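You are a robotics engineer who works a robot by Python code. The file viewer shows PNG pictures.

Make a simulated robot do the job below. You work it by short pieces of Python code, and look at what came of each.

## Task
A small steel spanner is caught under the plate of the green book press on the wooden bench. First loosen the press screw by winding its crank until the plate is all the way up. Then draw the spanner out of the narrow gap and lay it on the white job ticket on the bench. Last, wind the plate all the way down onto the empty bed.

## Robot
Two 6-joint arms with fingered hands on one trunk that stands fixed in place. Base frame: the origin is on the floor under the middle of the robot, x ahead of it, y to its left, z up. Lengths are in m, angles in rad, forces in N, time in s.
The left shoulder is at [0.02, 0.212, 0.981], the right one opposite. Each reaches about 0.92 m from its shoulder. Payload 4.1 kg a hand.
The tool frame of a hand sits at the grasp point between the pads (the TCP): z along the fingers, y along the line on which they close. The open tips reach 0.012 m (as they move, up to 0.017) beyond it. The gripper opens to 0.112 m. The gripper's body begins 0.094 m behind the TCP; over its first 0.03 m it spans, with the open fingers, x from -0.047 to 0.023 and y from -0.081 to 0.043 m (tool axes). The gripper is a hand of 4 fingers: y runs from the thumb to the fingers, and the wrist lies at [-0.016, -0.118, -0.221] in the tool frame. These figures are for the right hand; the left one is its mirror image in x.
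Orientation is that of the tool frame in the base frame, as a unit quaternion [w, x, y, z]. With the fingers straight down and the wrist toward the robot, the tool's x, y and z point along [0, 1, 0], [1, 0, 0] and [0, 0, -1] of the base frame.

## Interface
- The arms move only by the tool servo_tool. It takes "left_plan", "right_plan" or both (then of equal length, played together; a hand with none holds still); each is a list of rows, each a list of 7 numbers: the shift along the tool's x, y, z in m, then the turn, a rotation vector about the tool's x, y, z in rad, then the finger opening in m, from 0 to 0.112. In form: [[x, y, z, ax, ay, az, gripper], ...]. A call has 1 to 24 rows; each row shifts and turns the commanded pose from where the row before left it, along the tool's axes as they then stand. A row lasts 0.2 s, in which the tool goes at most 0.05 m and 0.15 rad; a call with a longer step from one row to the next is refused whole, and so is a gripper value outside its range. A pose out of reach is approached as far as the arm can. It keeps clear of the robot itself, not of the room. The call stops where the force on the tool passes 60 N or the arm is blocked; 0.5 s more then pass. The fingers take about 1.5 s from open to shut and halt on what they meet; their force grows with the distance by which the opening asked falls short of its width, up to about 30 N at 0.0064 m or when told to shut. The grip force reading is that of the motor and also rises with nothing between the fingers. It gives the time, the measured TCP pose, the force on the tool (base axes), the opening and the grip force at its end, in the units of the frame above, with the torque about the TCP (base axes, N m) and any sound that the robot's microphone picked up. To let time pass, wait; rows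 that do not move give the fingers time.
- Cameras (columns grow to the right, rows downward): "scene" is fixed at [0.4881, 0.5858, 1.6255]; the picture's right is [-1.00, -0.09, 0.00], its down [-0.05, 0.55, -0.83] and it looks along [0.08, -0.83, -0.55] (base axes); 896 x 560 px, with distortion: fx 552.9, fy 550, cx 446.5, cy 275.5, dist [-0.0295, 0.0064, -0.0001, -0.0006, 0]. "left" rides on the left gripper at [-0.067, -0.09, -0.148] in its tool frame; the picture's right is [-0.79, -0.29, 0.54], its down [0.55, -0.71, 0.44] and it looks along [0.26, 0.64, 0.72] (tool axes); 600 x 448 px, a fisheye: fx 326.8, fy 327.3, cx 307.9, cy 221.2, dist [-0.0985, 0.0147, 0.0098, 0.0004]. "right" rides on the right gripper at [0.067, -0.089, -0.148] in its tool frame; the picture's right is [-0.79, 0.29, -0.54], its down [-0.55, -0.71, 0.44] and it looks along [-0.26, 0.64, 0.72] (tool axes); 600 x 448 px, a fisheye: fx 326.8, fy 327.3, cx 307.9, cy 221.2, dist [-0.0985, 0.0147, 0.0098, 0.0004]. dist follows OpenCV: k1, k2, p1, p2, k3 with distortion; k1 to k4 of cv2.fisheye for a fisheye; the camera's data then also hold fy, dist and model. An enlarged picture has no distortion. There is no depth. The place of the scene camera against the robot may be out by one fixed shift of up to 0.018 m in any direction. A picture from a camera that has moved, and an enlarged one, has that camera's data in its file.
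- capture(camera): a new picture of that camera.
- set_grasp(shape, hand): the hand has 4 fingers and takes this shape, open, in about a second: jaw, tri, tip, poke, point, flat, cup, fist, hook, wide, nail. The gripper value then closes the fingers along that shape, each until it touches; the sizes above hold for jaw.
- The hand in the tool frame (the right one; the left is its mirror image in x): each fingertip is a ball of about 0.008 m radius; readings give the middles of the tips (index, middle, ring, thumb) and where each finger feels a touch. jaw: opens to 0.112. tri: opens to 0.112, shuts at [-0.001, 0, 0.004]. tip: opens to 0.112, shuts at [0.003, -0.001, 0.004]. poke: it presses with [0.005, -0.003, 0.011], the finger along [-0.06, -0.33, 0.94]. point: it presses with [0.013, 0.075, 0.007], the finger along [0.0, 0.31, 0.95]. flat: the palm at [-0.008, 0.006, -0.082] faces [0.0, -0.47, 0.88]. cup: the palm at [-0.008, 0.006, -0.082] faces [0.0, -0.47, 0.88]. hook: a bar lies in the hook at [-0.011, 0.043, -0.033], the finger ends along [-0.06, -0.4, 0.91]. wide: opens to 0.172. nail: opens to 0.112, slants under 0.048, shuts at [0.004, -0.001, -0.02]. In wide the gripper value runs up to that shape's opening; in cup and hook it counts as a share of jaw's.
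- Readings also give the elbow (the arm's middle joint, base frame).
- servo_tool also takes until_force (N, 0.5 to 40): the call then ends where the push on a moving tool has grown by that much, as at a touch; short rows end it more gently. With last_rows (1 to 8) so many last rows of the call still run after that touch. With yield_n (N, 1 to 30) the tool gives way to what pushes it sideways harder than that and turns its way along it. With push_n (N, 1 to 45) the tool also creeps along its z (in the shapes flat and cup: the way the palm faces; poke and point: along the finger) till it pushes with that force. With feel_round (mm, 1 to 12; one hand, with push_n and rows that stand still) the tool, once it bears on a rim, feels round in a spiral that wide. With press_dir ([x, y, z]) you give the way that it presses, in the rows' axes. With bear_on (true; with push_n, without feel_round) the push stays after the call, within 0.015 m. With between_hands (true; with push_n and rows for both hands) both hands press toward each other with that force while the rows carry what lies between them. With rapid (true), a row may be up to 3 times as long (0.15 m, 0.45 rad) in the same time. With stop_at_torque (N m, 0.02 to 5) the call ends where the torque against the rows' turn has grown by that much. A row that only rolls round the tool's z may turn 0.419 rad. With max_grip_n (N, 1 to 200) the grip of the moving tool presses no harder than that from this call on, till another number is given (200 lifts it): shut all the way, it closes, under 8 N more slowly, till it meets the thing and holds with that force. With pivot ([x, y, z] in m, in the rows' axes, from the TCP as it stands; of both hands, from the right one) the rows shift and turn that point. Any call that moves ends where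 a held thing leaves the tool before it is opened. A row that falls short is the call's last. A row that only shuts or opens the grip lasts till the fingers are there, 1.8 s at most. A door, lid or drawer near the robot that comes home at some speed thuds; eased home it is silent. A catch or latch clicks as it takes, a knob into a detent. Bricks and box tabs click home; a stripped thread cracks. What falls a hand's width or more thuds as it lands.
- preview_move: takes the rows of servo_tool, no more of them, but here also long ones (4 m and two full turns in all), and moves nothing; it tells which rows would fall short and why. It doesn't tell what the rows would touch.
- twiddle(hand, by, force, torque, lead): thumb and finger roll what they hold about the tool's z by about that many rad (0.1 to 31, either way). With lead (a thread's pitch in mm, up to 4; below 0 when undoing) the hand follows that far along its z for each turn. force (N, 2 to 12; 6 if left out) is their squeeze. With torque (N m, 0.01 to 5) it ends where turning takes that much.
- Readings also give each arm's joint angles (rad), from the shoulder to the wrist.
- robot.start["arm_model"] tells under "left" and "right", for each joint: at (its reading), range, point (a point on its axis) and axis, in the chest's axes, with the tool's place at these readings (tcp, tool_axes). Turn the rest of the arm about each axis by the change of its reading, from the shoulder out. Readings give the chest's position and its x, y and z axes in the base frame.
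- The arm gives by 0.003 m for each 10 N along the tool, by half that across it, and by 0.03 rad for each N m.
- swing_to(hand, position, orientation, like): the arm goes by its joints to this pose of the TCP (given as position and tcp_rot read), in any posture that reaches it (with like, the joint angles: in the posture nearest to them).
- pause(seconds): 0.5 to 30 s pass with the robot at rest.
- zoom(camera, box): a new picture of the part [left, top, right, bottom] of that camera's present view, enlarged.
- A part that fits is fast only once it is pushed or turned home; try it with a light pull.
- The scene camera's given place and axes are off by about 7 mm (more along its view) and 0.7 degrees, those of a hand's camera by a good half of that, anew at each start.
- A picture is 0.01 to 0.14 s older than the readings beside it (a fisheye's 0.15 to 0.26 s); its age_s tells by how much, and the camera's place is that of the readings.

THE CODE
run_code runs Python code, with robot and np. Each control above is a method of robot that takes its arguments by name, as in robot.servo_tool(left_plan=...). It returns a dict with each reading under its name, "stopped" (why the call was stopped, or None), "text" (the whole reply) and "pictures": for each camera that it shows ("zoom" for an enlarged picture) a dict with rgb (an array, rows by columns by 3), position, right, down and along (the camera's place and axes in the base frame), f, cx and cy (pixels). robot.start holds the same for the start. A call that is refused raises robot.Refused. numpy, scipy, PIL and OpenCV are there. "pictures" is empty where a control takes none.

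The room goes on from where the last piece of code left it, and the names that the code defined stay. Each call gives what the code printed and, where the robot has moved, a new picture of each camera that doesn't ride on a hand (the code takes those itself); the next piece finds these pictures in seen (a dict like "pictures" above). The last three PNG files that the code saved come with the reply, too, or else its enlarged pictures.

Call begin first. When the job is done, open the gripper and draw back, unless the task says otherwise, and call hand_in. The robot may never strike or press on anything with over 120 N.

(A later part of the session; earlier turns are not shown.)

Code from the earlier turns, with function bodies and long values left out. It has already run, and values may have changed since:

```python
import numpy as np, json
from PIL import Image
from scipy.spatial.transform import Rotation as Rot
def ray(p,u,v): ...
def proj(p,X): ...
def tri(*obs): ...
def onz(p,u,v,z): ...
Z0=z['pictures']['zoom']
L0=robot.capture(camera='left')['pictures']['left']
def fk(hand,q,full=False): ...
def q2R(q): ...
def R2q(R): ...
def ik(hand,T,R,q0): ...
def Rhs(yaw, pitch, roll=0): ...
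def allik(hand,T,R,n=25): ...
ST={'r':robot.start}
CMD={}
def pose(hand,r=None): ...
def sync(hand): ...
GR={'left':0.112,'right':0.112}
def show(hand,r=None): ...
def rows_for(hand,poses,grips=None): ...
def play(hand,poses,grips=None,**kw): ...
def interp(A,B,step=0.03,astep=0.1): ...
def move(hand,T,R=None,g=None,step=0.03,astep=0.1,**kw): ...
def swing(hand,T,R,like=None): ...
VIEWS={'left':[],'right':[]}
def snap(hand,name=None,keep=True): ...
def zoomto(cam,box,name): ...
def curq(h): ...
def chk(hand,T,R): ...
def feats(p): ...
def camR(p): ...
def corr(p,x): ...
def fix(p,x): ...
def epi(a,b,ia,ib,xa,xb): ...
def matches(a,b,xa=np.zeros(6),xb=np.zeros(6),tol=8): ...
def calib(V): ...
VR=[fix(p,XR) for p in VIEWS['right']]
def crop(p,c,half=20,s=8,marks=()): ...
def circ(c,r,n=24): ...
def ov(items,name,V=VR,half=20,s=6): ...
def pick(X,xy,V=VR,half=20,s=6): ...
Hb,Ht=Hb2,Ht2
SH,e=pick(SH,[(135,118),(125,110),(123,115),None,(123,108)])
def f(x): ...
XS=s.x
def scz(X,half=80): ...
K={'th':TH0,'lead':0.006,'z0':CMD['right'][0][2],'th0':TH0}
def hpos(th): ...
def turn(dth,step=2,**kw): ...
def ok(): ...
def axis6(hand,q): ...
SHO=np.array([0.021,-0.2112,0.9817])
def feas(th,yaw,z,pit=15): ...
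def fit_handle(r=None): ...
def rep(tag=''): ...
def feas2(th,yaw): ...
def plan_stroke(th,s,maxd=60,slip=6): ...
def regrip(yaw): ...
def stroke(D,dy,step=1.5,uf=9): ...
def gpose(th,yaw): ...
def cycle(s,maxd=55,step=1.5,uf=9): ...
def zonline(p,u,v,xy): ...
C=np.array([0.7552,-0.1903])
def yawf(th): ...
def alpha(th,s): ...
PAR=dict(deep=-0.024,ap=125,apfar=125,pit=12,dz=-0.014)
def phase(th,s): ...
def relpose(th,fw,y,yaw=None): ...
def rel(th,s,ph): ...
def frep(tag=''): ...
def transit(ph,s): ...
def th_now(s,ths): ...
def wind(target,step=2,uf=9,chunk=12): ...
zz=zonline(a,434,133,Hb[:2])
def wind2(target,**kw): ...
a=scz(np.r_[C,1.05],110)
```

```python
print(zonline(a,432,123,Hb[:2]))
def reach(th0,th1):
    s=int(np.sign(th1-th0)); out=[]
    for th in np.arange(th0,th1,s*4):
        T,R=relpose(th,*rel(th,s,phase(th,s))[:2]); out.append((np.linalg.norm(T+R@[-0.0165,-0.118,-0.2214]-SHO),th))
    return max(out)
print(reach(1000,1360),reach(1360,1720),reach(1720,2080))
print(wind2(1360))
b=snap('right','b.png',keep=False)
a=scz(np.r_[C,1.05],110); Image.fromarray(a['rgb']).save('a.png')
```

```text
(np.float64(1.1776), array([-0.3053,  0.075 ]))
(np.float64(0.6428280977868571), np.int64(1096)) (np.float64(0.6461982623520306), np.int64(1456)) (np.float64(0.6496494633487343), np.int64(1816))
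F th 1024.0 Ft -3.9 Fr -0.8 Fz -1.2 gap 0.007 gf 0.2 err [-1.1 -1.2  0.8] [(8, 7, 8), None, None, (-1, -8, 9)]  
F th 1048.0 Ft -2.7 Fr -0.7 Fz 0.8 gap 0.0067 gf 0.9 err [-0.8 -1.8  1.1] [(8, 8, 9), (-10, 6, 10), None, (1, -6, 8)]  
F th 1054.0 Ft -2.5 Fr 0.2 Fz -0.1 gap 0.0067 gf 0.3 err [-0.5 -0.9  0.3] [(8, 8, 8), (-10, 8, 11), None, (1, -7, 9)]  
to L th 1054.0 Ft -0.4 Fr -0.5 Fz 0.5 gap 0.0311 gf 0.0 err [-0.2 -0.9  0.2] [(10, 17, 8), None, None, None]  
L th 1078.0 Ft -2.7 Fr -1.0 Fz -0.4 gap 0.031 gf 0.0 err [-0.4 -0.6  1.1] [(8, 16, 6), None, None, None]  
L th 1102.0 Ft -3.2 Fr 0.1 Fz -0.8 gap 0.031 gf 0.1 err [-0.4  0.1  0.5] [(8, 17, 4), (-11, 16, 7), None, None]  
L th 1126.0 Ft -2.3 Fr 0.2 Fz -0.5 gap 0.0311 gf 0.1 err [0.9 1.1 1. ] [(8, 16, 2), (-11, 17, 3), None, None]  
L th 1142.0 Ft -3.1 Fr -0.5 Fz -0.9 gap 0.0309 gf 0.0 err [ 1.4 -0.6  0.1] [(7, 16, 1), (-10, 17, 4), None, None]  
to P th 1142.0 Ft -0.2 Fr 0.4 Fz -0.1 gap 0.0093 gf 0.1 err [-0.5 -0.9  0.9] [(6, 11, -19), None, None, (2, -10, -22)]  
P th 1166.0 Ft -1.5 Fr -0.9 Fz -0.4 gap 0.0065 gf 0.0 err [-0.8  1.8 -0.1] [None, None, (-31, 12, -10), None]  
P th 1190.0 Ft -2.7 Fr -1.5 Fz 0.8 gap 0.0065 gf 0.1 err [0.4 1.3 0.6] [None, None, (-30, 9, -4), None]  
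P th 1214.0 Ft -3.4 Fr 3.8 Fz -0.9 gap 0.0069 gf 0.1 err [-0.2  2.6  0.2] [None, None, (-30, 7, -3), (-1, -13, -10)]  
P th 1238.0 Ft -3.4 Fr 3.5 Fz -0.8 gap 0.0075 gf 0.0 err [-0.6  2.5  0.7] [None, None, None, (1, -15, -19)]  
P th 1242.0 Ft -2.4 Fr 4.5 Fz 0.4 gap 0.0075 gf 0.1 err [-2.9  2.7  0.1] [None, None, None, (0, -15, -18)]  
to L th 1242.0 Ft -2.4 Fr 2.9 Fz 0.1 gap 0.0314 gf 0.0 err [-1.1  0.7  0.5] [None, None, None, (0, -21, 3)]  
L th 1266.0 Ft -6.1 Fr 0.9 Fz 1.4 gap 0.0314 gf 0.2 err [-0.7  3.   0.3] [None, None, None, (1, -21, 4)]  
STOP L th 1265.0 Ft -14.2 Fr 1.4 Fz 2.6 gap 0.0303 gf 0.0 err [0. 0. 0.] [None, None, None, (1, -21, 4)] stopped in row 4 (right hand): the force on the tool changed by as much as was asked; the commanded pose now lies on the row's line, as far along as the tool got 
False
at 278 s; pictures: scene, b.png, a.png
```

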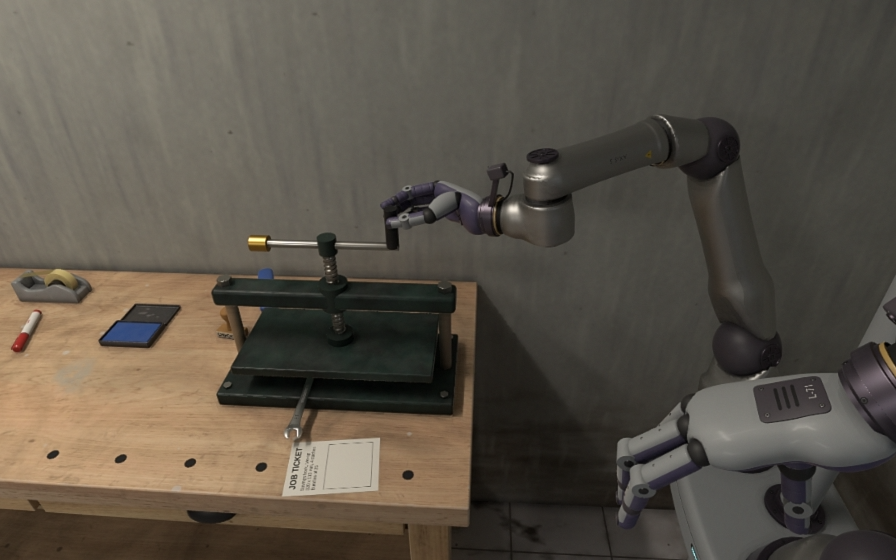

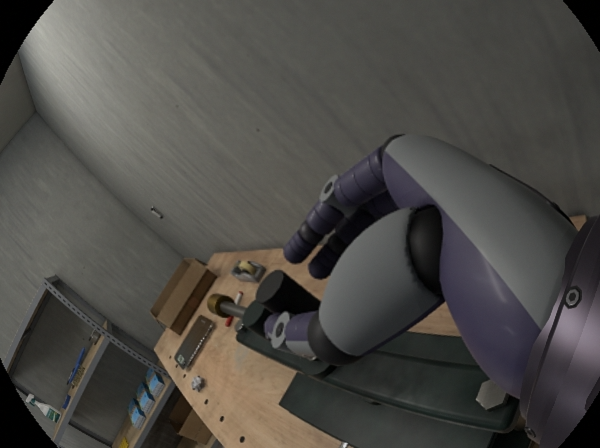

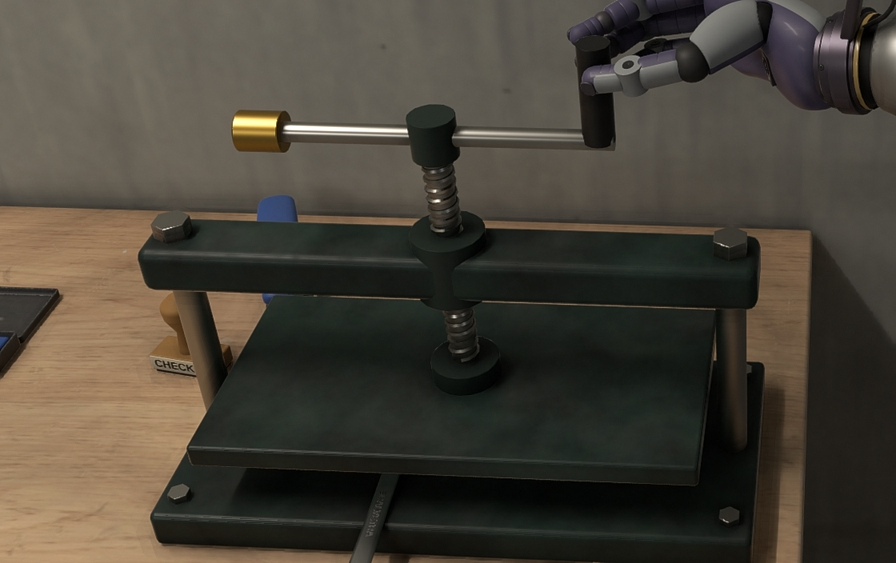

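```python
def brass_c(p):
    im=p['rgb'].astype(int); m=(im[...,0]-im[...,2]>55)&(im[...,2]<0.35*im[...,0]); m[260:]=False
    ys,xs=np.nonzero(m); return xs.mean(),ys.mean(),m.sum()
def bz(): return scz(np.r_[C,1.05],110)
print(brass_c(bz()))
ST['r']=robot.pause(seconds=0.5); frep()
T,R=CMD['right']
r=play('right',[(T+np.array([0,-0.001*k,0]),R) for k in range(1,7)],until_force=6); frep(); print(brass_c(bz()))
ST['r']=robot.pause(seconds=0.5); frep()
r=move('right',*relpose(1258,0.0,0.0),step=0.003); frep(); print(brass_c(bz()))
```

```text
(np.float64(255.37871033776867), np.float64(134.48413510747184), np.int64(977))
L th 1265.0 Ft -16.8 Fr 0.8 Fz 2.9 gap 0.0289 gf 0.1 err [-1.4  1.5 -0.4] [None, None, None, (0, -20, 3)]  
L th 1265.0 Ft -17.0 Fr 2.0 Fz 1.8 gap 0.0266 gf 0.1 err [0. 0. 0.] [None, None, None, (-1, -14, 3)] stopped in row 6 (right hand): the force on the tool changed by as much as was asked; the commanded pose now lies on the row's line, as far along as the tool got 
(np.float64(255.26100307062435), np.float64(134.51177072671445), np.int64(977))
L th 1265.0 Ft -16.9 Fr 2.2 Fz 2.8 gap 0.0266 gf 0.1 err [-0.1  0.4 -0.2] [None, None, None, (-1, -15, 3)]  
L th 1265.0 Ft -5.0 Fr 2.8 Fz 0.5 gap 0.0276 gf 0.1 err [ 1.7 -6.4  0.6] [None, None, None, (0, -11, 2)]  
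(np.float64(255.3452868852459), np.float64(134.49385245901638), np.int64(976))
at 283 s; pictures: scene, 229_zoom.png, 232_zoom.png, 235_zoom.png
```

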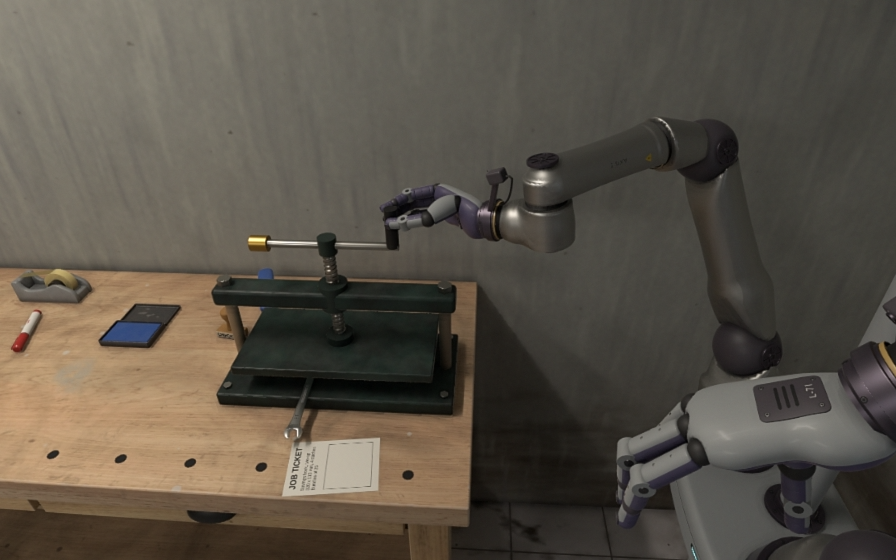

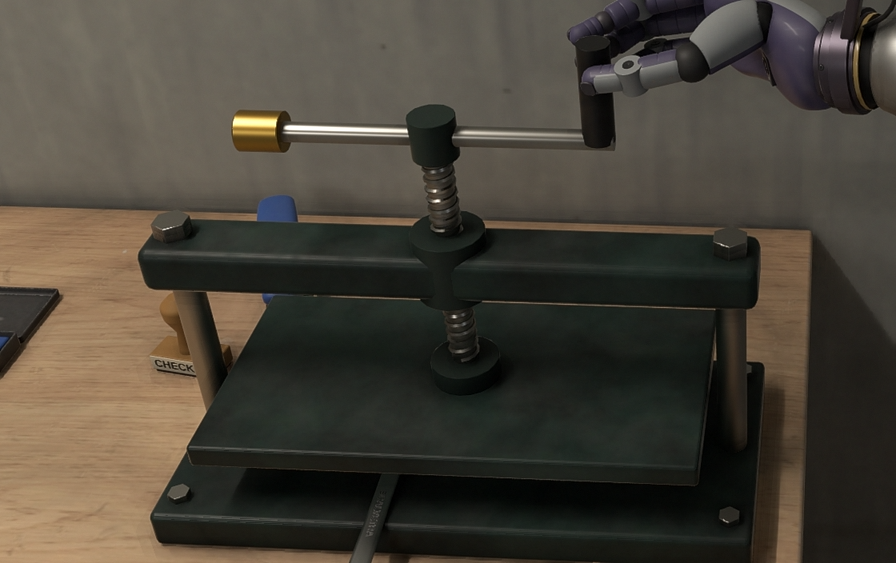

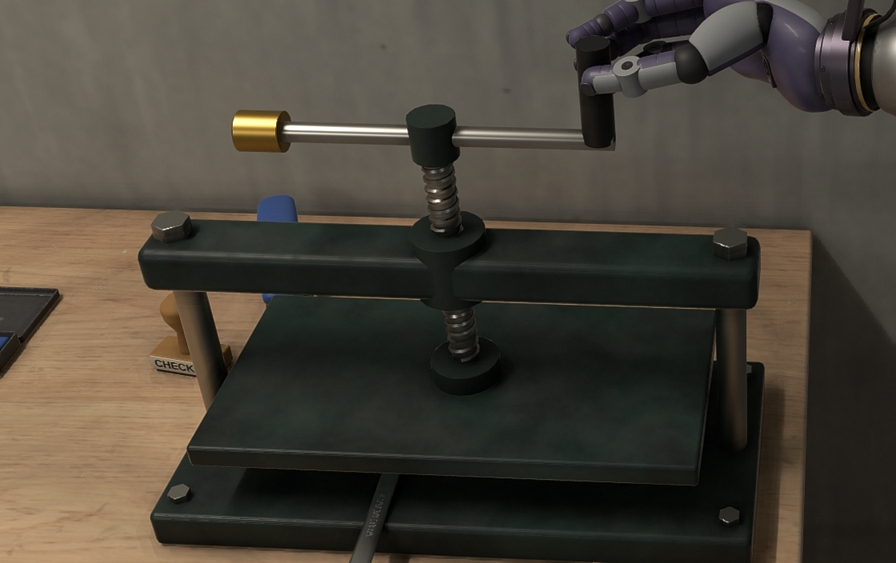

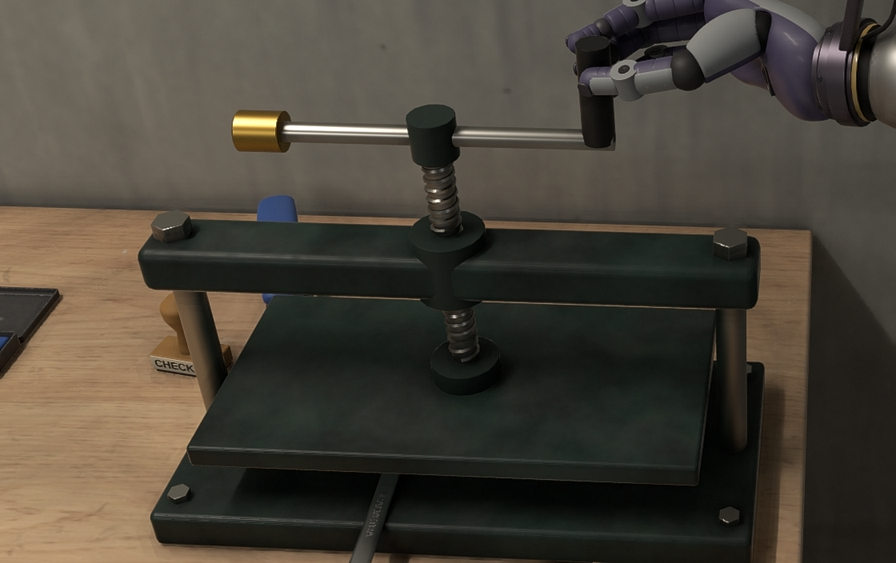

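```python
play('right',[CMD['right']],0.06); show('right'); sync('right')
T,R=CMD['right']; f=R[:,2]*[1,1,0]; f/=np.linalg.norm(f)
move('right',T-0.05*f+[0,0,0.02],step=0.01); move('right',[0.52,-0.26,1.28],Rhs(17,12)); sync('right'); show('right')
print(brass_c(bz()))
Z1=zoomto('scene',[250,350,400,500],'a.png')
# left hand options for the spanner
def Rdown(yaw,pitch,roll=0):
    # fingers down, wrist toward the robot; pitch>0 tips the fingers forward
    R0=np.array([[0,1,0],[1,0,0],[0,0,-1]],float)
    return Rot.from_euler('ZYX',[yaw,-pitch,roll],degrees=True).as_matrix()@R0
SHL=np.array([0.021,0.2126,0.9817])
for T in ([0.80,-0.05,0.912],[0.76,0.03,0.88],[0.70,0.02,0.88]):
  for yaw in (0,-15,-30):
    print(T,yaw,[round(np.linalg.norm(np.array(T)+Rdown(yaw,p)@[0.0165,-0.118,-0.2214]-SHL),3) for p in (0,10,20,30,40)])
```

```text
right t 284.2 pos [0.647, -0.1928, 1.2235] F [-0.2, 0.2, 0.1] M [-0.01, -0.01, -0.01] gap 0.0597 gf 0.0 stop None
right t 286.9 pos [0.5202, -0.2601, 1.2801] F [-0.4, -0.1, -0.3] M [0.01, -0.01, 0.01] gap 0.06 gf 0.1 stop None
(np.float64(255.1317671092952), np.float64(134.46782431052094), np.int64(979))
[0.8, -0.05, 0.912] 0 [np.float64(0.721), np.float64(0.683), np.float64(0.649), np.float64(0.62), np.float64(0.6)]
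[0.8, -0.05, 0.912] -15 [np.float64(0.719), np.float64(0.679), np.float64(0.642), np.float64(0.612), np.float64(0.589)]
[0.8, -0.05, 0.912] -30 [np.float64(0.727), np.float64(0.687), np.float64(0.652), np.float64(0.623), np.float64(0.601)]
[0.76, 0.03, 0.88] 0 [np.float64(0.654), np.float64(0.615), np.float64(0.581), np.float64(0.553), np.float64(0.533)]
[0.76, 0.03, 0.88] -15 [np.float64(0.655), np.float64(0.615), np.float64(0.579), np.float64(0.55), np.float64(0.529)]
[0.76, 0.03, 0.88] -30 [np.float64(0.665), np.float64(0.627), np.float64(0.594), np.float64(0.567), np.float64(0.548)]
[0.7, 0.02, 0.88] 0 [np.float64(0.6), np.float64(0.561), np.float64(0.527), np.float64(0.499), np.float64(0.48)]
[0.7, 0.02, 0.88] -15 [np.float64(0.6), np.float64(0.559), np.float64(0.523), np.float64(0.494), np.float64(0.473)]
[0.7, 0.02, 0.88] -30 [np.float64(0.609), np.float64(0.571), np.float64(0.537), np.float64(0.509), np.float64(0.49)]
at 287 s; pictures: scene, a.png
```

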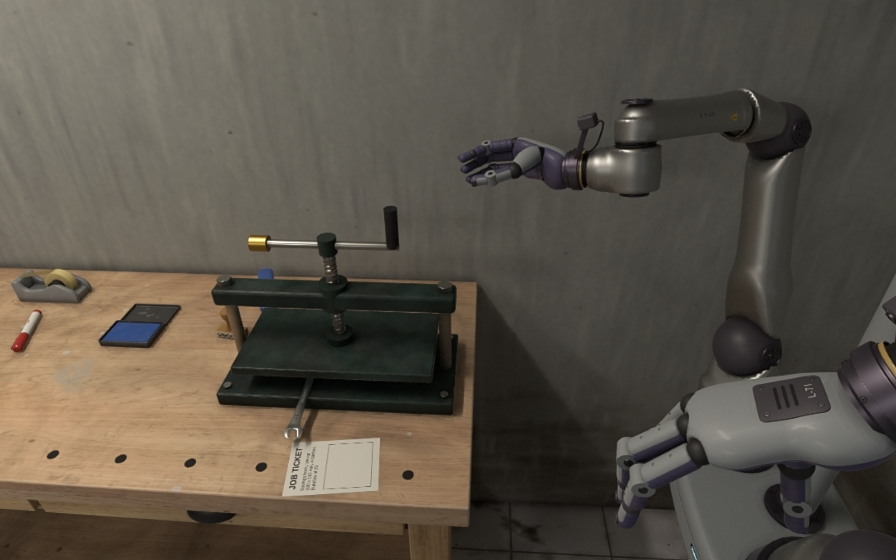

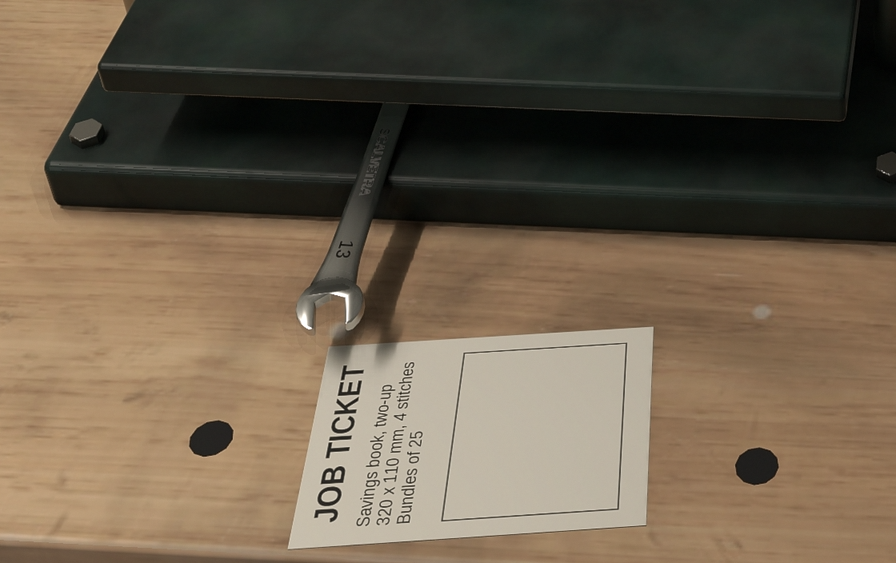

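```python
views=[([0.52,0.14,1.12],Rdown(-5,10)),([0.64,0.08,1.03],Rdown(-15,15)),([0.72,0.10,1.0],Rdown(-45,20)),([0.76,0.12,0.96],Rdown(-55,45))]
ims=[]
for T,R in views:
    e,q=chk('left',T,R); print(e,q,fk('left',q,True)[2][3])
    if e<1e-3:
        move('left',T,R); show('left'); ims.append(snap('left')['rgb'])
while len(ims)<4: ims.append(np.zeros_like(L0['rgb']))
Image.fromarray(np.vstack([np.hstack(ims[:2]),np.hstack(ims[2:])])).save('m.png')
```

```text
7.914232229062853e-13 [-0.5051  0.1453  0.      1.9493 -1.0394  0.6256  1.0135] [0.0996 0.2963 1.3376]
left t 289.4 pos [0.5188, 0.1406, 1.1149] F [0.4, -0.4, -0.2] M [0.01, 0.01, 0.04] gap 0.1118 gf 0.0 stop None
1.967933417107414e-08 [-0.3039  0.4916  0.      1.8265 -1.628   0.2494  1.3981] [0.2192 0.2609 1.2952]
left t 291.6 pos [0.6385, 0.0801, 1.0257] F [0.1, 0.3, 1.0] M [0.0, 0.02, 0.01] gap 0.1118 gf 0.1 stop None
9.339187884916728e-09 [ 0.0175  0.7916  0.      1.2312 -2.3645 -0.5739  1.6627] [0.3113 0.2982 1.2014]
left t 294.5 pos [0.7189, 0.1006, 0.9976] F [0.2, 0.0, -0.1] M [0.05, 0.02, -0.02] gap 0.1118 gf 0.0 stop None
1.3061346481154976e-08 [ 0.1536  1.0106  0.      1.1701 -1.6666 -0.9214  0.8893] [0.3517 0.3179 1.121 ]
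left t 296.5 pos [0.7601, 0.1222, 0.9566] F [0.3, -0.6, 0.0] M [0.01, -0.02, 0.0] gap 0.1118 gf 0.0 stop None
at 297 s; pictures: scene, m.png
```

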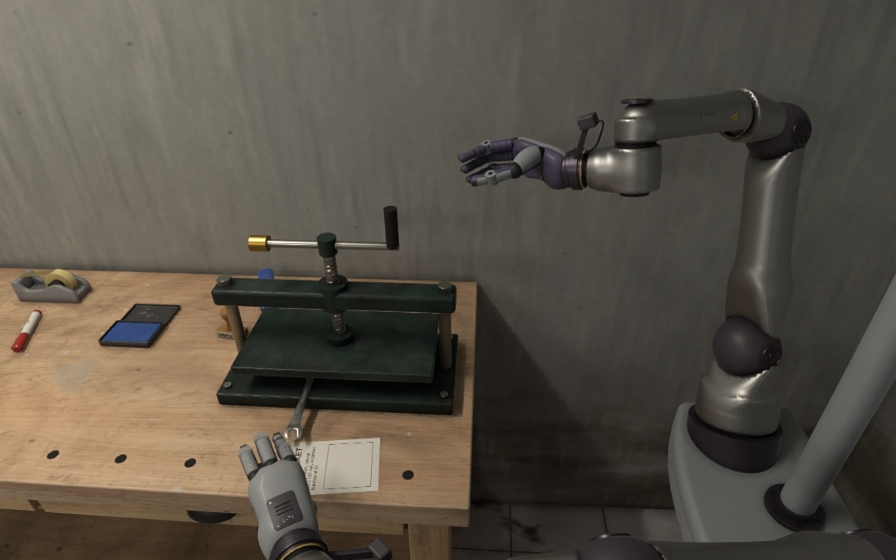

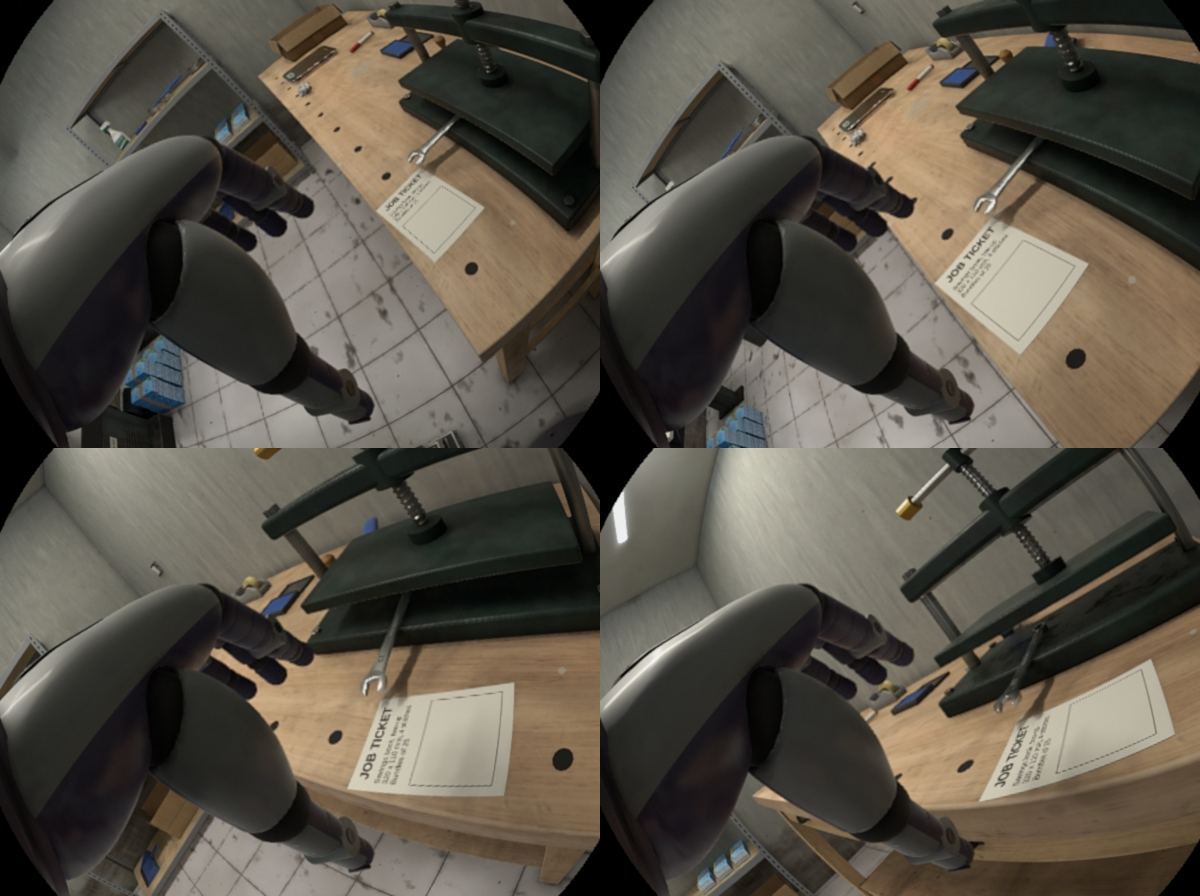

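```python
ZL4=zoomto('left',[370,150,490,280],'a.png')
XL=calib(VIEWS['left'])
VL=[fix(p,XL) for p in VIEWS['left']]
ZL4=fix(ZL4,XL)
tk=[np.array(v) for v in ([0.657,-0.037,0.877],[0.641,0.068,0.877],[0.787,0.090,0.877],[0.803,-0.014,0.877])]
ov([(X,X) for X in [SH]+tk],'o.png',V=VL[1:]+[VR[4]])
```

```text
[(1, 0, 268), (2, 0, 76), (2, 1, 225), (3, 0, 12), (3, 1, 48), (3, 2, 93), (4, 0, 7), (4, 1, 19), (4, 2, 8), (4, 3, 53)]
med before 0.5509970784155042 after 0.22458677374745975 x [-0.0008 -0.0015  0.0097 -0.0047 -0.0013 -0.0031] sd [0.0007 0.0005 0.0007 0.0006 0.0006 0.0006]
at 297 s; pictures: a.png, o.png
```

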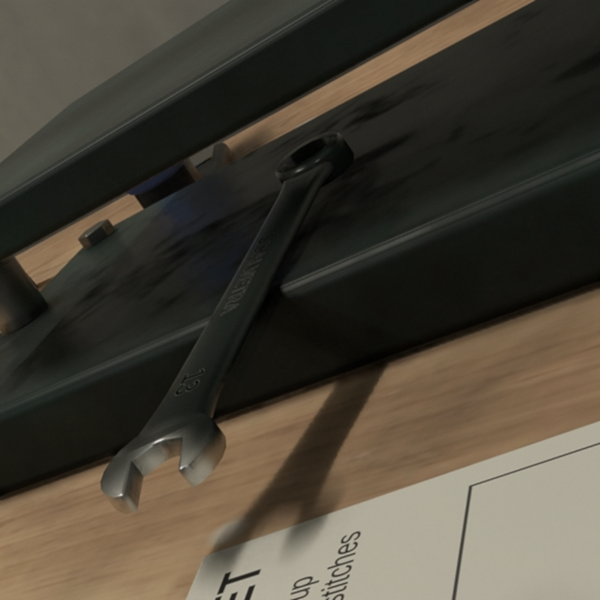

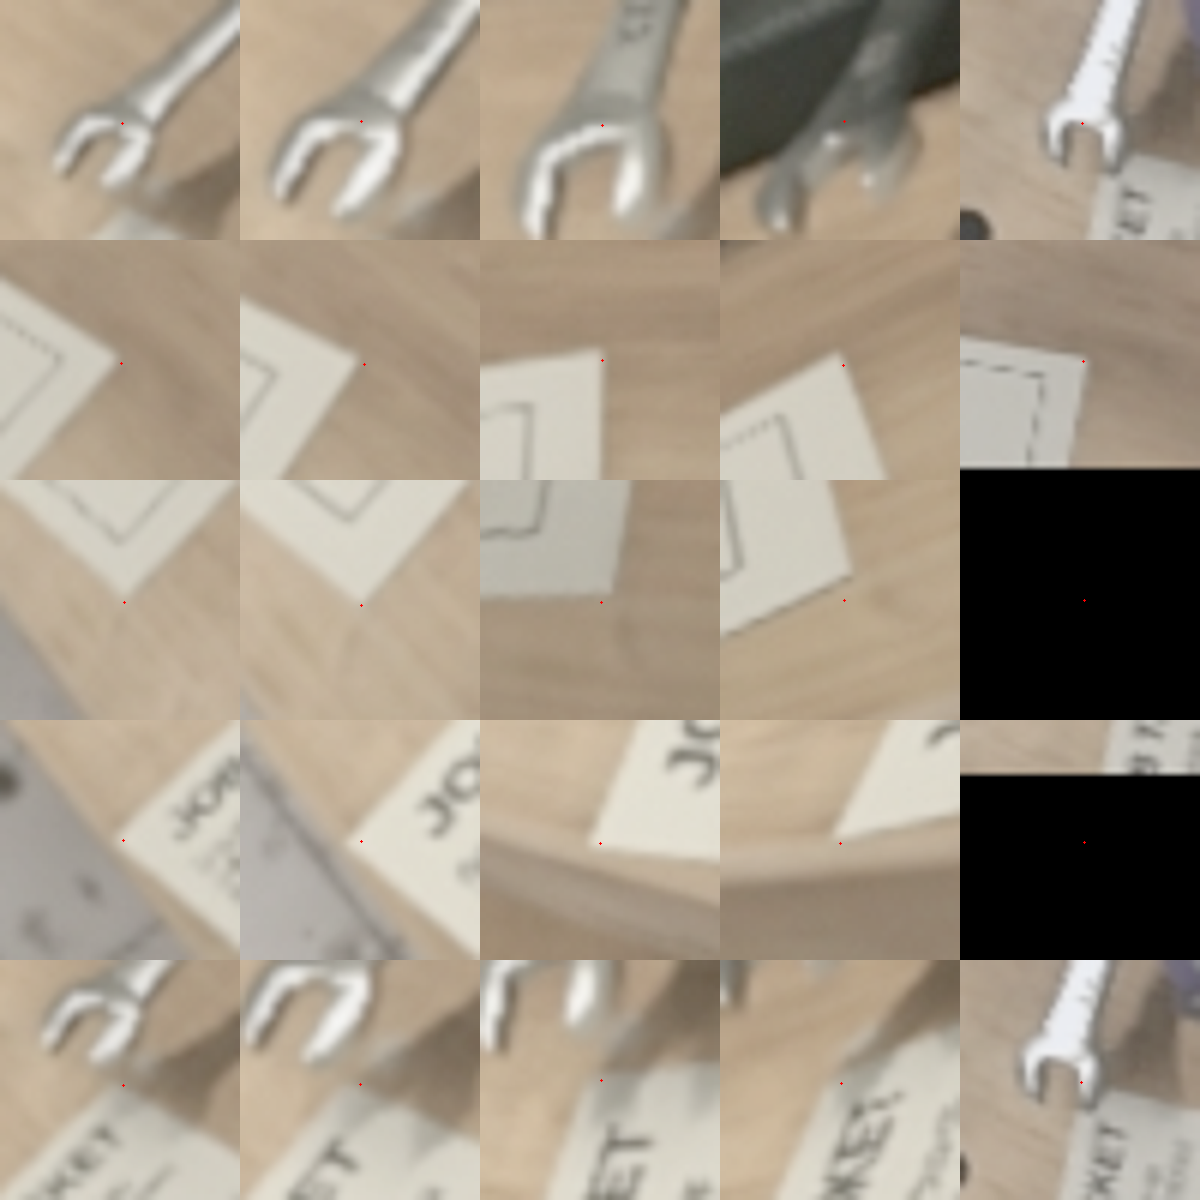

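```python
V5=VL[1:]+[VR[4]]
TK=[]
for X,xy in zip(tk,[[(120,117),(118,118),(126,108),(120,111),(127,116)],[(124,119),(120,124),(131,114),(132,97),None],[(117,119),(108,124),(108,125),(111,119),None],[(119,121),(110,120),(117,117),None,None]]):
    P,e=pick(X,xy,V5); TK.append(P); print('ticket',P,e)
TK=np.array(TK); print(TK.mean(0),np.linalg.norm(TK-np.roll(TK,1,0),axis=1))
ZS=fix(Z1,XS)
th_,e=tri((ZL4,157,441),(ZS,332,294)); print('throat',th_,e)
for zt in (0.908,0.910,0.912):
    print(zt,'ring',onz(ZL4,309,154,zt+0.0005),'ringend',onz(ZL4,322,136,zt+.0005),'throat',onz(ZL4,157,441,zt),'tipL',onz(ZL4,120,498,zt),'tipR',onz(ZL4,186,470,zt))
ov([(X,X) for X in [np.array([0.798,-0.06,0.909]),np.array([0.795,-0.11,0.909])]],'o.png',V=V5,half=30,s=4)
move('left',[0.74,0.06,0.99],Rdown(-35,22)); p=fix(snap('left','b.png'),XL); VL.append(p)
u,v=proj(p,[0.798,-0.06,0.909])[0]; ZL5=fix(zoomto('left',[u-80,v-80,u+80,v+80],'a.png'),XL)
```

```text
ticket [ 0.6569 -0.0377  0.8789] [0.0007, 0.0014, 0.0006, 0.0002, 0.0016]
ticket [0.6397 0.0678 0.8797] [0.0002, 0.0004, 0.0003, 0.0004]
ticket [0.7862 0.0916 0.8797] [0.0005, 0.0005, 0.0004, 0.0004]
ticket [ 0.8021 -0.0128  0.8802] [0.0005, 0.0006, 0.0005]
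[0.7212 0.0272 0.8796] [0.1473 0.1069 0.1484 0.1056]
throat [ 0.7998 -0.0224  0.9063] [0.0026, 0.0026]
0.908 ring [ 0.8313 -0.2193  0.9085] ringend [ 0.8325 -0.2371  0.9085] throat [ 0.797  -0.0149  0.908 ] tipL [0.7952 0.0088 0.908 ] tipR [0.7792 0.0051 0.908 ]
0.91 ring [ 0.8267 -0.2099  0.9105] ringend [ 0.8278 -0.2273  0.9105] throat [ 0.7931 -0.01    0.91  ] tipL [0.7913 0.0133 0.91  ] tipR [0.7757 0.0096 0.91  ]
0.912 ring [ 0.822  -0.2005  0.9125] ringend [ 0.8231 -0.2176  0.9125] throat [ 0.7891 -0.0051  0.912 ] tipL [0.7874 0.0177 0.912 ] tipR [0.7722 0.0142 0.912 ]
at 299 s; pictures: scene, o.png, b.png, a.png
```

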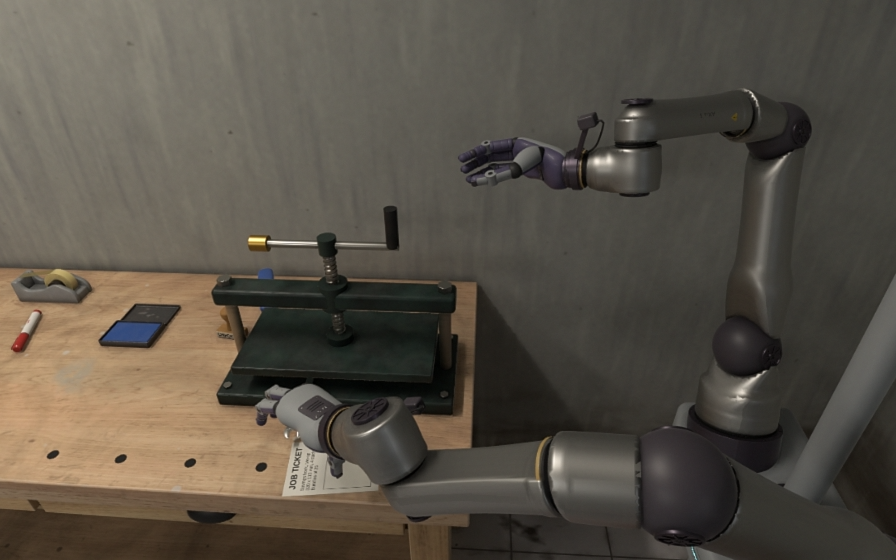

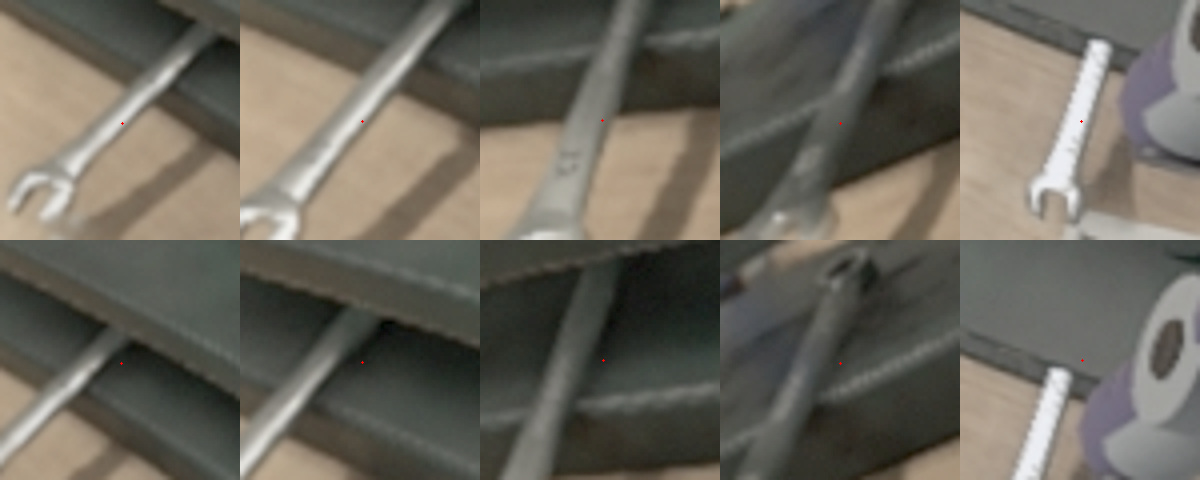

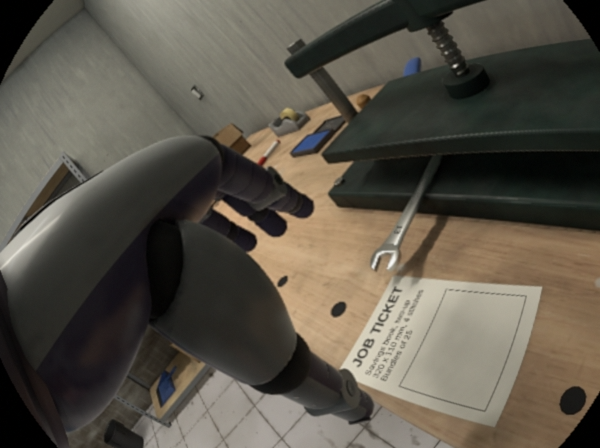

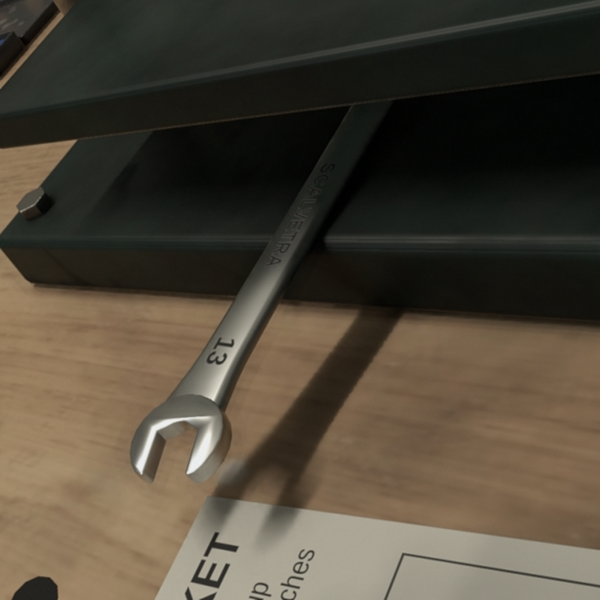

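```python
o={'throat':[(ZL5,178,418),(ZL4,157,441),(ZS,332,294),(fix(Z0,XS),366,411)][:3],
'tipL':[(ZL5,143,474),(ZL4,120,498),(ZS,309,328)],
'tipR':[(ZL5,197,474),(ZL4,186,470),(ZS,351,325)],
'13':[(ZL5,220,351),(ZL4,189,382),(ZS,344,249)],
'A':[(ZL5,275,260),(ZL4,229,308),(ZS,366,192)],
'bolt':[(ZL5,32,199),(ZS,86,128)]}
PT={}
for k,v in o.items():
    PT[k],e=tri(*v); print(k,PT[k],e,'two:',tri(*v[:2])[0], tri(v[0],v[-1])[0])
# edges as lines of constant z: intersect planes
def plane(p,a,b):
    o,d1=ray(p,*a);_,d2=ray(p,*b);n=np.cross(d1,d2);return n/np.linalg.norm(n),o
def edge(*E,x=0.8):
    A=[];b=[]
    for p,a_,b_ in E:
        n,o=plane(p,a_,b_);A.append(n[1:]);b.append(n@o-n[0]*x)
    return np.linalg.lstsq(np.array(A),np.array(b),rcond=None)[0]
print('bed top edge',edge((ZL5,(20,240),(590,245)),(ZL4,(0,413),(598,152)),(ZS,(60,168),(880,198))))
print('bed foot',edge((ZL5,(35,284),(590,322)),(ZL4,(0,497),(598,285)),(ZS,(62,206),(890,240))))
print('plate low edge',edge((ZL5,(0,148),(598,73)),(ZL4,(0,262),(470,2)),(ZS,(104,92),(845,121))))
print('plate top edge',edge((ZL5,(0,118),(598,5)),(ZL4,(0,200),(335,2)),(ZS,(100,64),(845,92))))
```

```text
throat [ 0.7983 -0.0192  0.9083] [0.0013, 0.0022, 0.0033] two: [ 0.8004 -0.019   0.9065] [ 0.7942 -0.0166  0.9137]
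tipL [ 0.8027 -0.002   0.9046] [0.0019, 0.0018, 0.0035] two: [ 0.8027 -0.0003  0.9037] [ 0.8    -0.0007  0.908 ]
tipR [ 0.7856 -0.0063  0.9042] [0.0012, 0.0022, 0.003] two: [ 0.787  -0.0058  0.9028] [ 0.7826 -0.005   0.9077]
13 [ 0.8002 -0.0443  0.9094] [0.0018, 0.0016, 0.0034] two: [ 0.8005 -0.0427  0.9086] [ 0.7968 -0.0418  0.9137]
A [ 0.8001 -0.0775  0.9125] [0.0015, 0.0018, 0.0032] two: [ 0.8012 -0.0765  0.9116] [ 0.7965 -0.0744  0.9168]
bolt [ 0.944  -0.1021  0.9177] [0.0031, 0.0031] two: [ 0.944  -0.1021  0.9177] [ 0.944  -0.1021  0.9177]
bed top edge [-0.093   0.9054]
bed foot [-0.0935  0.877 ]
plate low edge [-0.1032  0.947 ]
plate top edge [-0.1047  0.9629]
at 299 s; pictures: none, as the robot has not moved
```

```python
RS=Rdown(2,18,-4); print(RS)
SP=np.array([0.8005,-0.063,0.909])
GT=SP-RS[:,2]*0.003
def bodies(q):
    T,R,P=fk('left',q,True); ax=axis6('left',q); W=P[5]
    return dict(elbow=P[3],W=W,ax=ax,cam=T+R@[-0.067,-0.09,-0.148],d=round(np.linalg.norm(W-SHL),4))
print(curq('left'),bodies(curq('left')))
for q in allik('left',GT,RS): print(q,bodies(q))
print('via servo',chk('left',GT+[0,0.08,0.03],RS))
q=curq('right'); print('right ax',axis6('right',q))
```

```text
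[[-0.0133  0.9505  0.3105]
 [ 0.9977  0.0332 -0.059 ]
 [-0.0663  0.309  -0.9487]]
[-0.091  0.801  0.     1.375 -2.084 -0.253  1.524] {'elbow': array([0.3123, 0.2675, 1.2097]), 'W': array([0.5909, 0.1855, 1.1491]), 'ax': array([ 0.4489, -0.256 ,  0.8562]), 'cam': array([0.5872, 0.0864, 1.0916]), 'd': np.float64(0.5946)}
[-0.4439  1.2638  0.      0.8696 -1.3639  0.5436  1.3827] {'elbow': array([0.3513, 0.0917, 1.1087]), 'W': array([ 0.6183, -0.0373,  1.0842]), 'ax': array([0.5596, 0.2475, 0.791 ]), 'cam': array([ 0.669 , -0.1239,  1.0289]), 'd': np.float64(0.6555)}
[-0.3514  1.4096  0.      0.194   2.4391 -0.7546 -2.6017] {'elbow': array([0.3714, 0.1001, 1.0482]), 'W': array([ 0.6183, -0.0373,  1.0842]), 'ax': array([-0.2828, -0.8878, -0.3632]), 'cam': array([ 0.669 , -0.1239,  1.0289]), 'd': np.float64(0.6555)}
via servo (np.float64(3.5122280546440174e-11), array([-0.3398,  1.0745,  0.    ,  1.103 , -1.478 ,  0.4511,  1.4469]))
right ax [ 0.0935 -0.2271  0.9694]
at 299 s; pictures: none, as the robot has not moved
```

```python
ST['r']=robot.set_grasp(shape='tri',hand='left'); GR['left']=0.112
move('left',GT+[0,0.08,0.06],RS,g=0.04,step=0.02,astep=0.06); show('left')
p=fix(snap('left'),XL); VL.append(p)
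u,v=proj(p,SP)[0]; ZL6=fix(zoomto('left',[u-70,v-70,u+70,v+70],'c.png'),XL)
move('left',GT+[0,0.005,0.035],RS,step=0.008,until_force=4); show('left'); print(ST['r']['left_fingertips'])
p=fix(snap('left','b.png'),XL); VL.append(p)
u,v=proj(p,SP)[0]; ZL7=fix(zoomto('left',[u-80,v-80,u+80,v+80],'a.png'),XL)
```

```text
left t 301.8 pos [0.7604, 0.0455, 0.9792] F [0.3, 0.3, -0.1] M [0.0, 0.02, 0.0] gap 0.0392 gf 0.0 stop None
left t 306.0 pos [0.7334, -0.0227, 0.9528] F [0.5, 0.1, 0.5] M [-0.02, -0.05, 0.0] gap 0.0397 gf 0.0 stop None
[[-0.0084, 0.0278, 0.0052], [0.0115, 0.0285, 0.0044], [0.0263, -0.0211, -0.0457], [0.0001, -0.0283, 0.0032]]
at 307 s; pictures: scene, c.png, b.png, a.png
```

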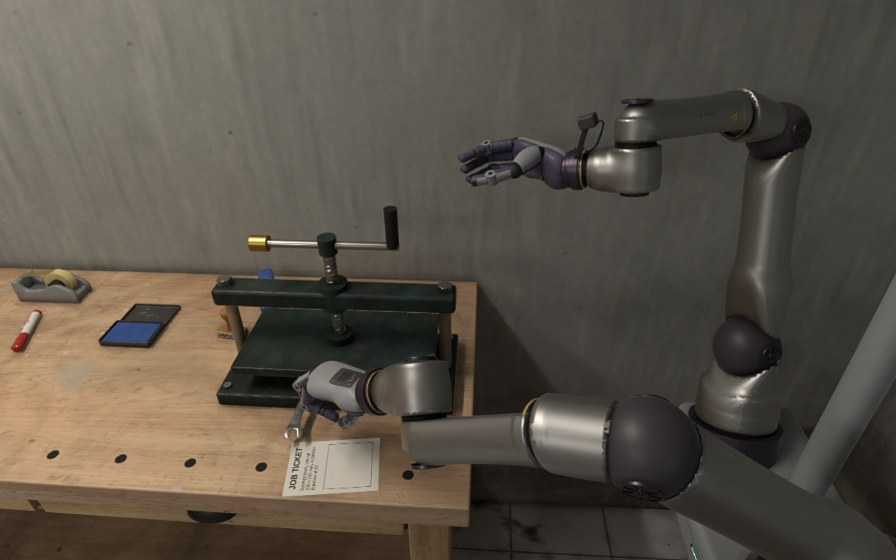

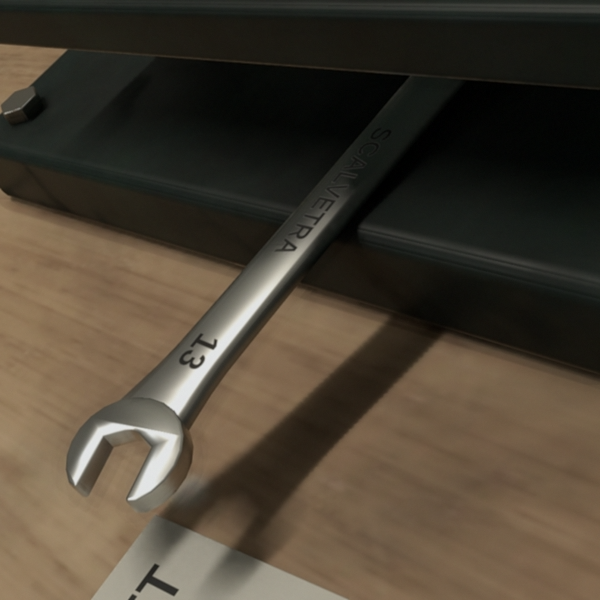

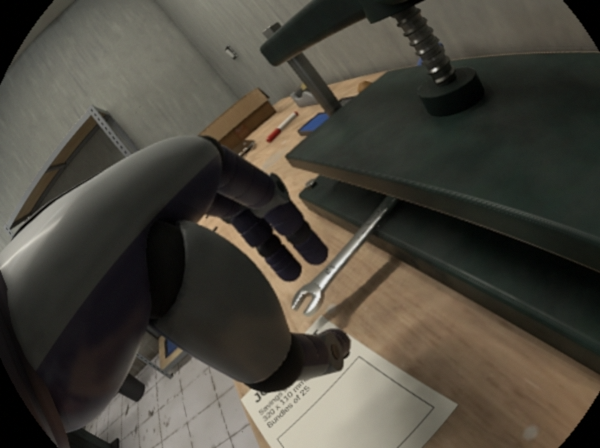

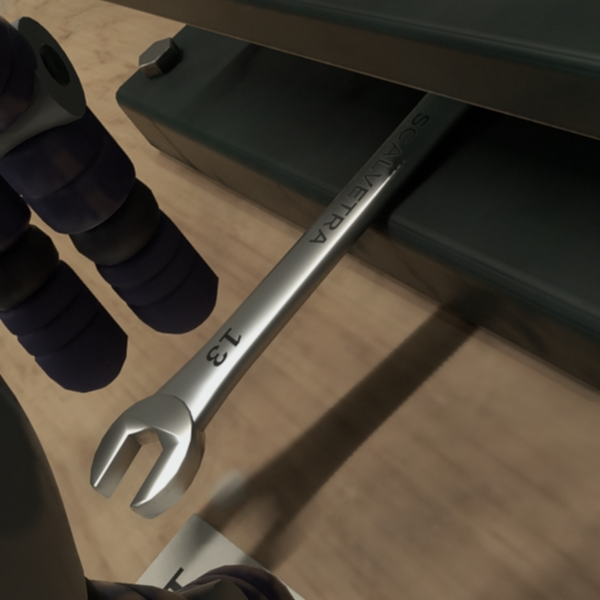

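```python
r=ST['r']; print(r['text'][:r['text'].find('right_position')]); print(r['text'][r['text'].find('chest axes'):])
T,R=pose('left'); print(T,R,'\ncmd',CMD['left'][0],'rot err',np.degrees(Rot.from_matrix(R@CMD['left'][1].T).as_rotvec()))
print(VL[-2]['pose'][0],np.degrees(Rot.from_matrix(VL[-2]['pose'][1]@RS.T).as_rotvec()))
print(bodies(curq('left')))
print(robot.preview_move(left_plan=[[0,0,0,0,0,0,0.04]]))
```

```text
clock: 306.5
left_position: [0.7333, -0.023, 0.9528]
left_tcp_rot: [0.165, 0.814, 0.549, 0.09]
left_ft_force: [0.9, 0.4, -0.4]
left_mean force: [-0.04, -0.13, -0.16]
left_moment: [0.04, 0.0, 0.01]
left_finger_gap: 0.0397
left_gripper_force: 0.0
left_shape: tri
left_fingertips: [[-0.0084, 0.0278, 0.0052], [0.0115, 0.0285, 0.0044], [0.0263, -0.0211, -0.0457], [0.0001, -0.0283, 0.0032]]
left_joint angles: [-0.225, 0.89, 0.0, 1.386, -2.576, 0.065, 2.238]
left_elbow: [0.3252, 0.2168, 1.198]

chest axes: [[1.0, 0.0, 0.0], [0.0, 1.0, 0.0], [0.0, 0.0, 1.0]]
[ 0.7333 -0.023   0.9528] [[ 0.3806  0.8647  0.3279]
 [ 0.9241 -0.3423 -0.1699]
 [-0.0347  0.3677 -0.9293]] 
cmd [ 0.7996 -0.0578  0.9468] rot err [  1.1274  -3.8448 -22.9573]
[0.7604 0.0456 0.9791] [  1.1274  -3.8448 -22.9573]
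{'elbow': array([0.3252, 0.2178, 1.1991]), 'W': array([0.566 , 0.071 , 1.1156]), 'ax': array([ 0.1501, -0.706 ,  0.6921]), 'cam': array([ 0.5827, -0.0282,  1.0608]), 'd': np.float64(0.5788)}
{'stopped': None, 'text': 'every row is in reach\nleft fingertips at the last pose, as now bent (base frame): [[0.755, -0.042, 0.959], [0.763, -0.023, 0.959], [0.71, 0.017, 0.987], [0.71, -0.014, 0.939]]', 'every row is in reach': '', 'left fingertips at the last pose, as now bent (base frame)': [[0.755, -0.042, 0.959], [0.763, -0.023, 0.959], [0.71, 0.017, 0.987], [0.71, -0.014, 0.939]], 'pictures': {}}
at 307 s; pictures: scene
```

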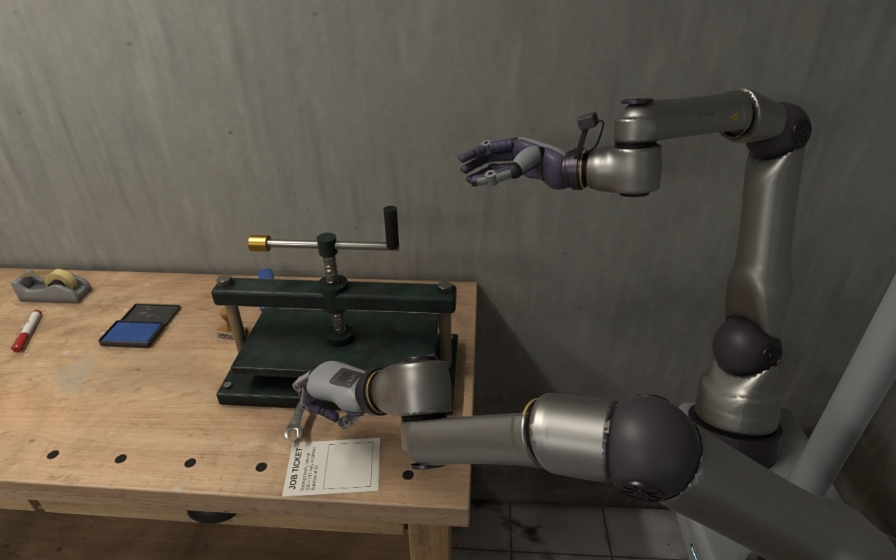

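```python
def play(hand,poses,grips=None,**kw):
    rows=rows_for(hand,poses,grips)
    r=robot.servo_tool(**{hand+'_plan':rows},**kw); ST['r']=r; GR[hand]=rows[-1][6]
    T,R=pose(hand); ep=np.linalg.norm(T-poses[-1][0]); ea=np.degrees(Rot.from_matrix(R@poses[-1][1].T).magnitude())
    if not r['stopped'] and (ep>0.009 or ea>3.5):
        r['stopped']='OFF AIM %.4f %.1f '%(ep,ea)+r['text'][r['text'].find('chest axes'):]
    if r['stopped']: sync(hand)
    else: CMD[hand]=poses[-1]
    return r
def pv(hand,poses):
    t=robot.preview_move(**{hand+'_plan':rows_for(hand,poses)})['text']; return t
sync('left'); q0=curq('left')
q1,e=ik('left',GT+[0,0.06,0.06],RS,[-0.34,1.07,0,1.1,-1.478,0.45,1.447]); print(q1,e)
T0,R0_=fk('left',q0); dT=CMD['left'][0]-T0; dR=CMD['left'][1]@R0_.T
P=[]
for k in range(1,17):
    s=k/16; T,R=fk('left',q0+(q1-q0)*s); P.append((T+dT*(1-s),Rot.from_rotvec(Rot.from_matrix(dR).as_rotvec()*(1-s)).as_matrix()@R))
    if k%2==0: print(P[-1][0],P[-1][0]+P[-1][1]@[-0.067,-0.09,-0.148])
print(pv('left',P))
```

```text
[-0.4039  1.1023  0.      0.96   -1.2534  0.5286  1.2308] 1.4222861056111417e-12
[ 0.7567 -0.023   0.9707] [ 0.6006 -0.0358  1.0704]
[ 0.7763 -0.0197  0.9849] [ 0.618  -0.041   1.0796]
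[ 0.7916 -0.0144  0.9945] [ 0.6334 -0.045   1.0868]
[ 0.8024 -0.0083  0.9993] [ 0.6464 -0.048   1.0918]
[ 0.8086 -0.0029  0.999 ] [ 0.6567 -0.0509  1.0944]
[0.8102 0.0007 0.9939] [ 0.664  -0.0541  1.0946]
[0.8071 0.001  0.9846] [ 0.6681 -0.0582  1.0927]
[ 0.7996 -0.0028  0.9718] [ 0.669  -0.0639  1.0889]
every row is in reach
left fingertips at the last pose, as now bent (base frame): [[0.827, -0.011, 0.976], [0.827, 0.009, 0.976], [0.764, 0.026, 1.007], [0.773, -0.004, 0.96]]
at 307 s; pictures: scene
```

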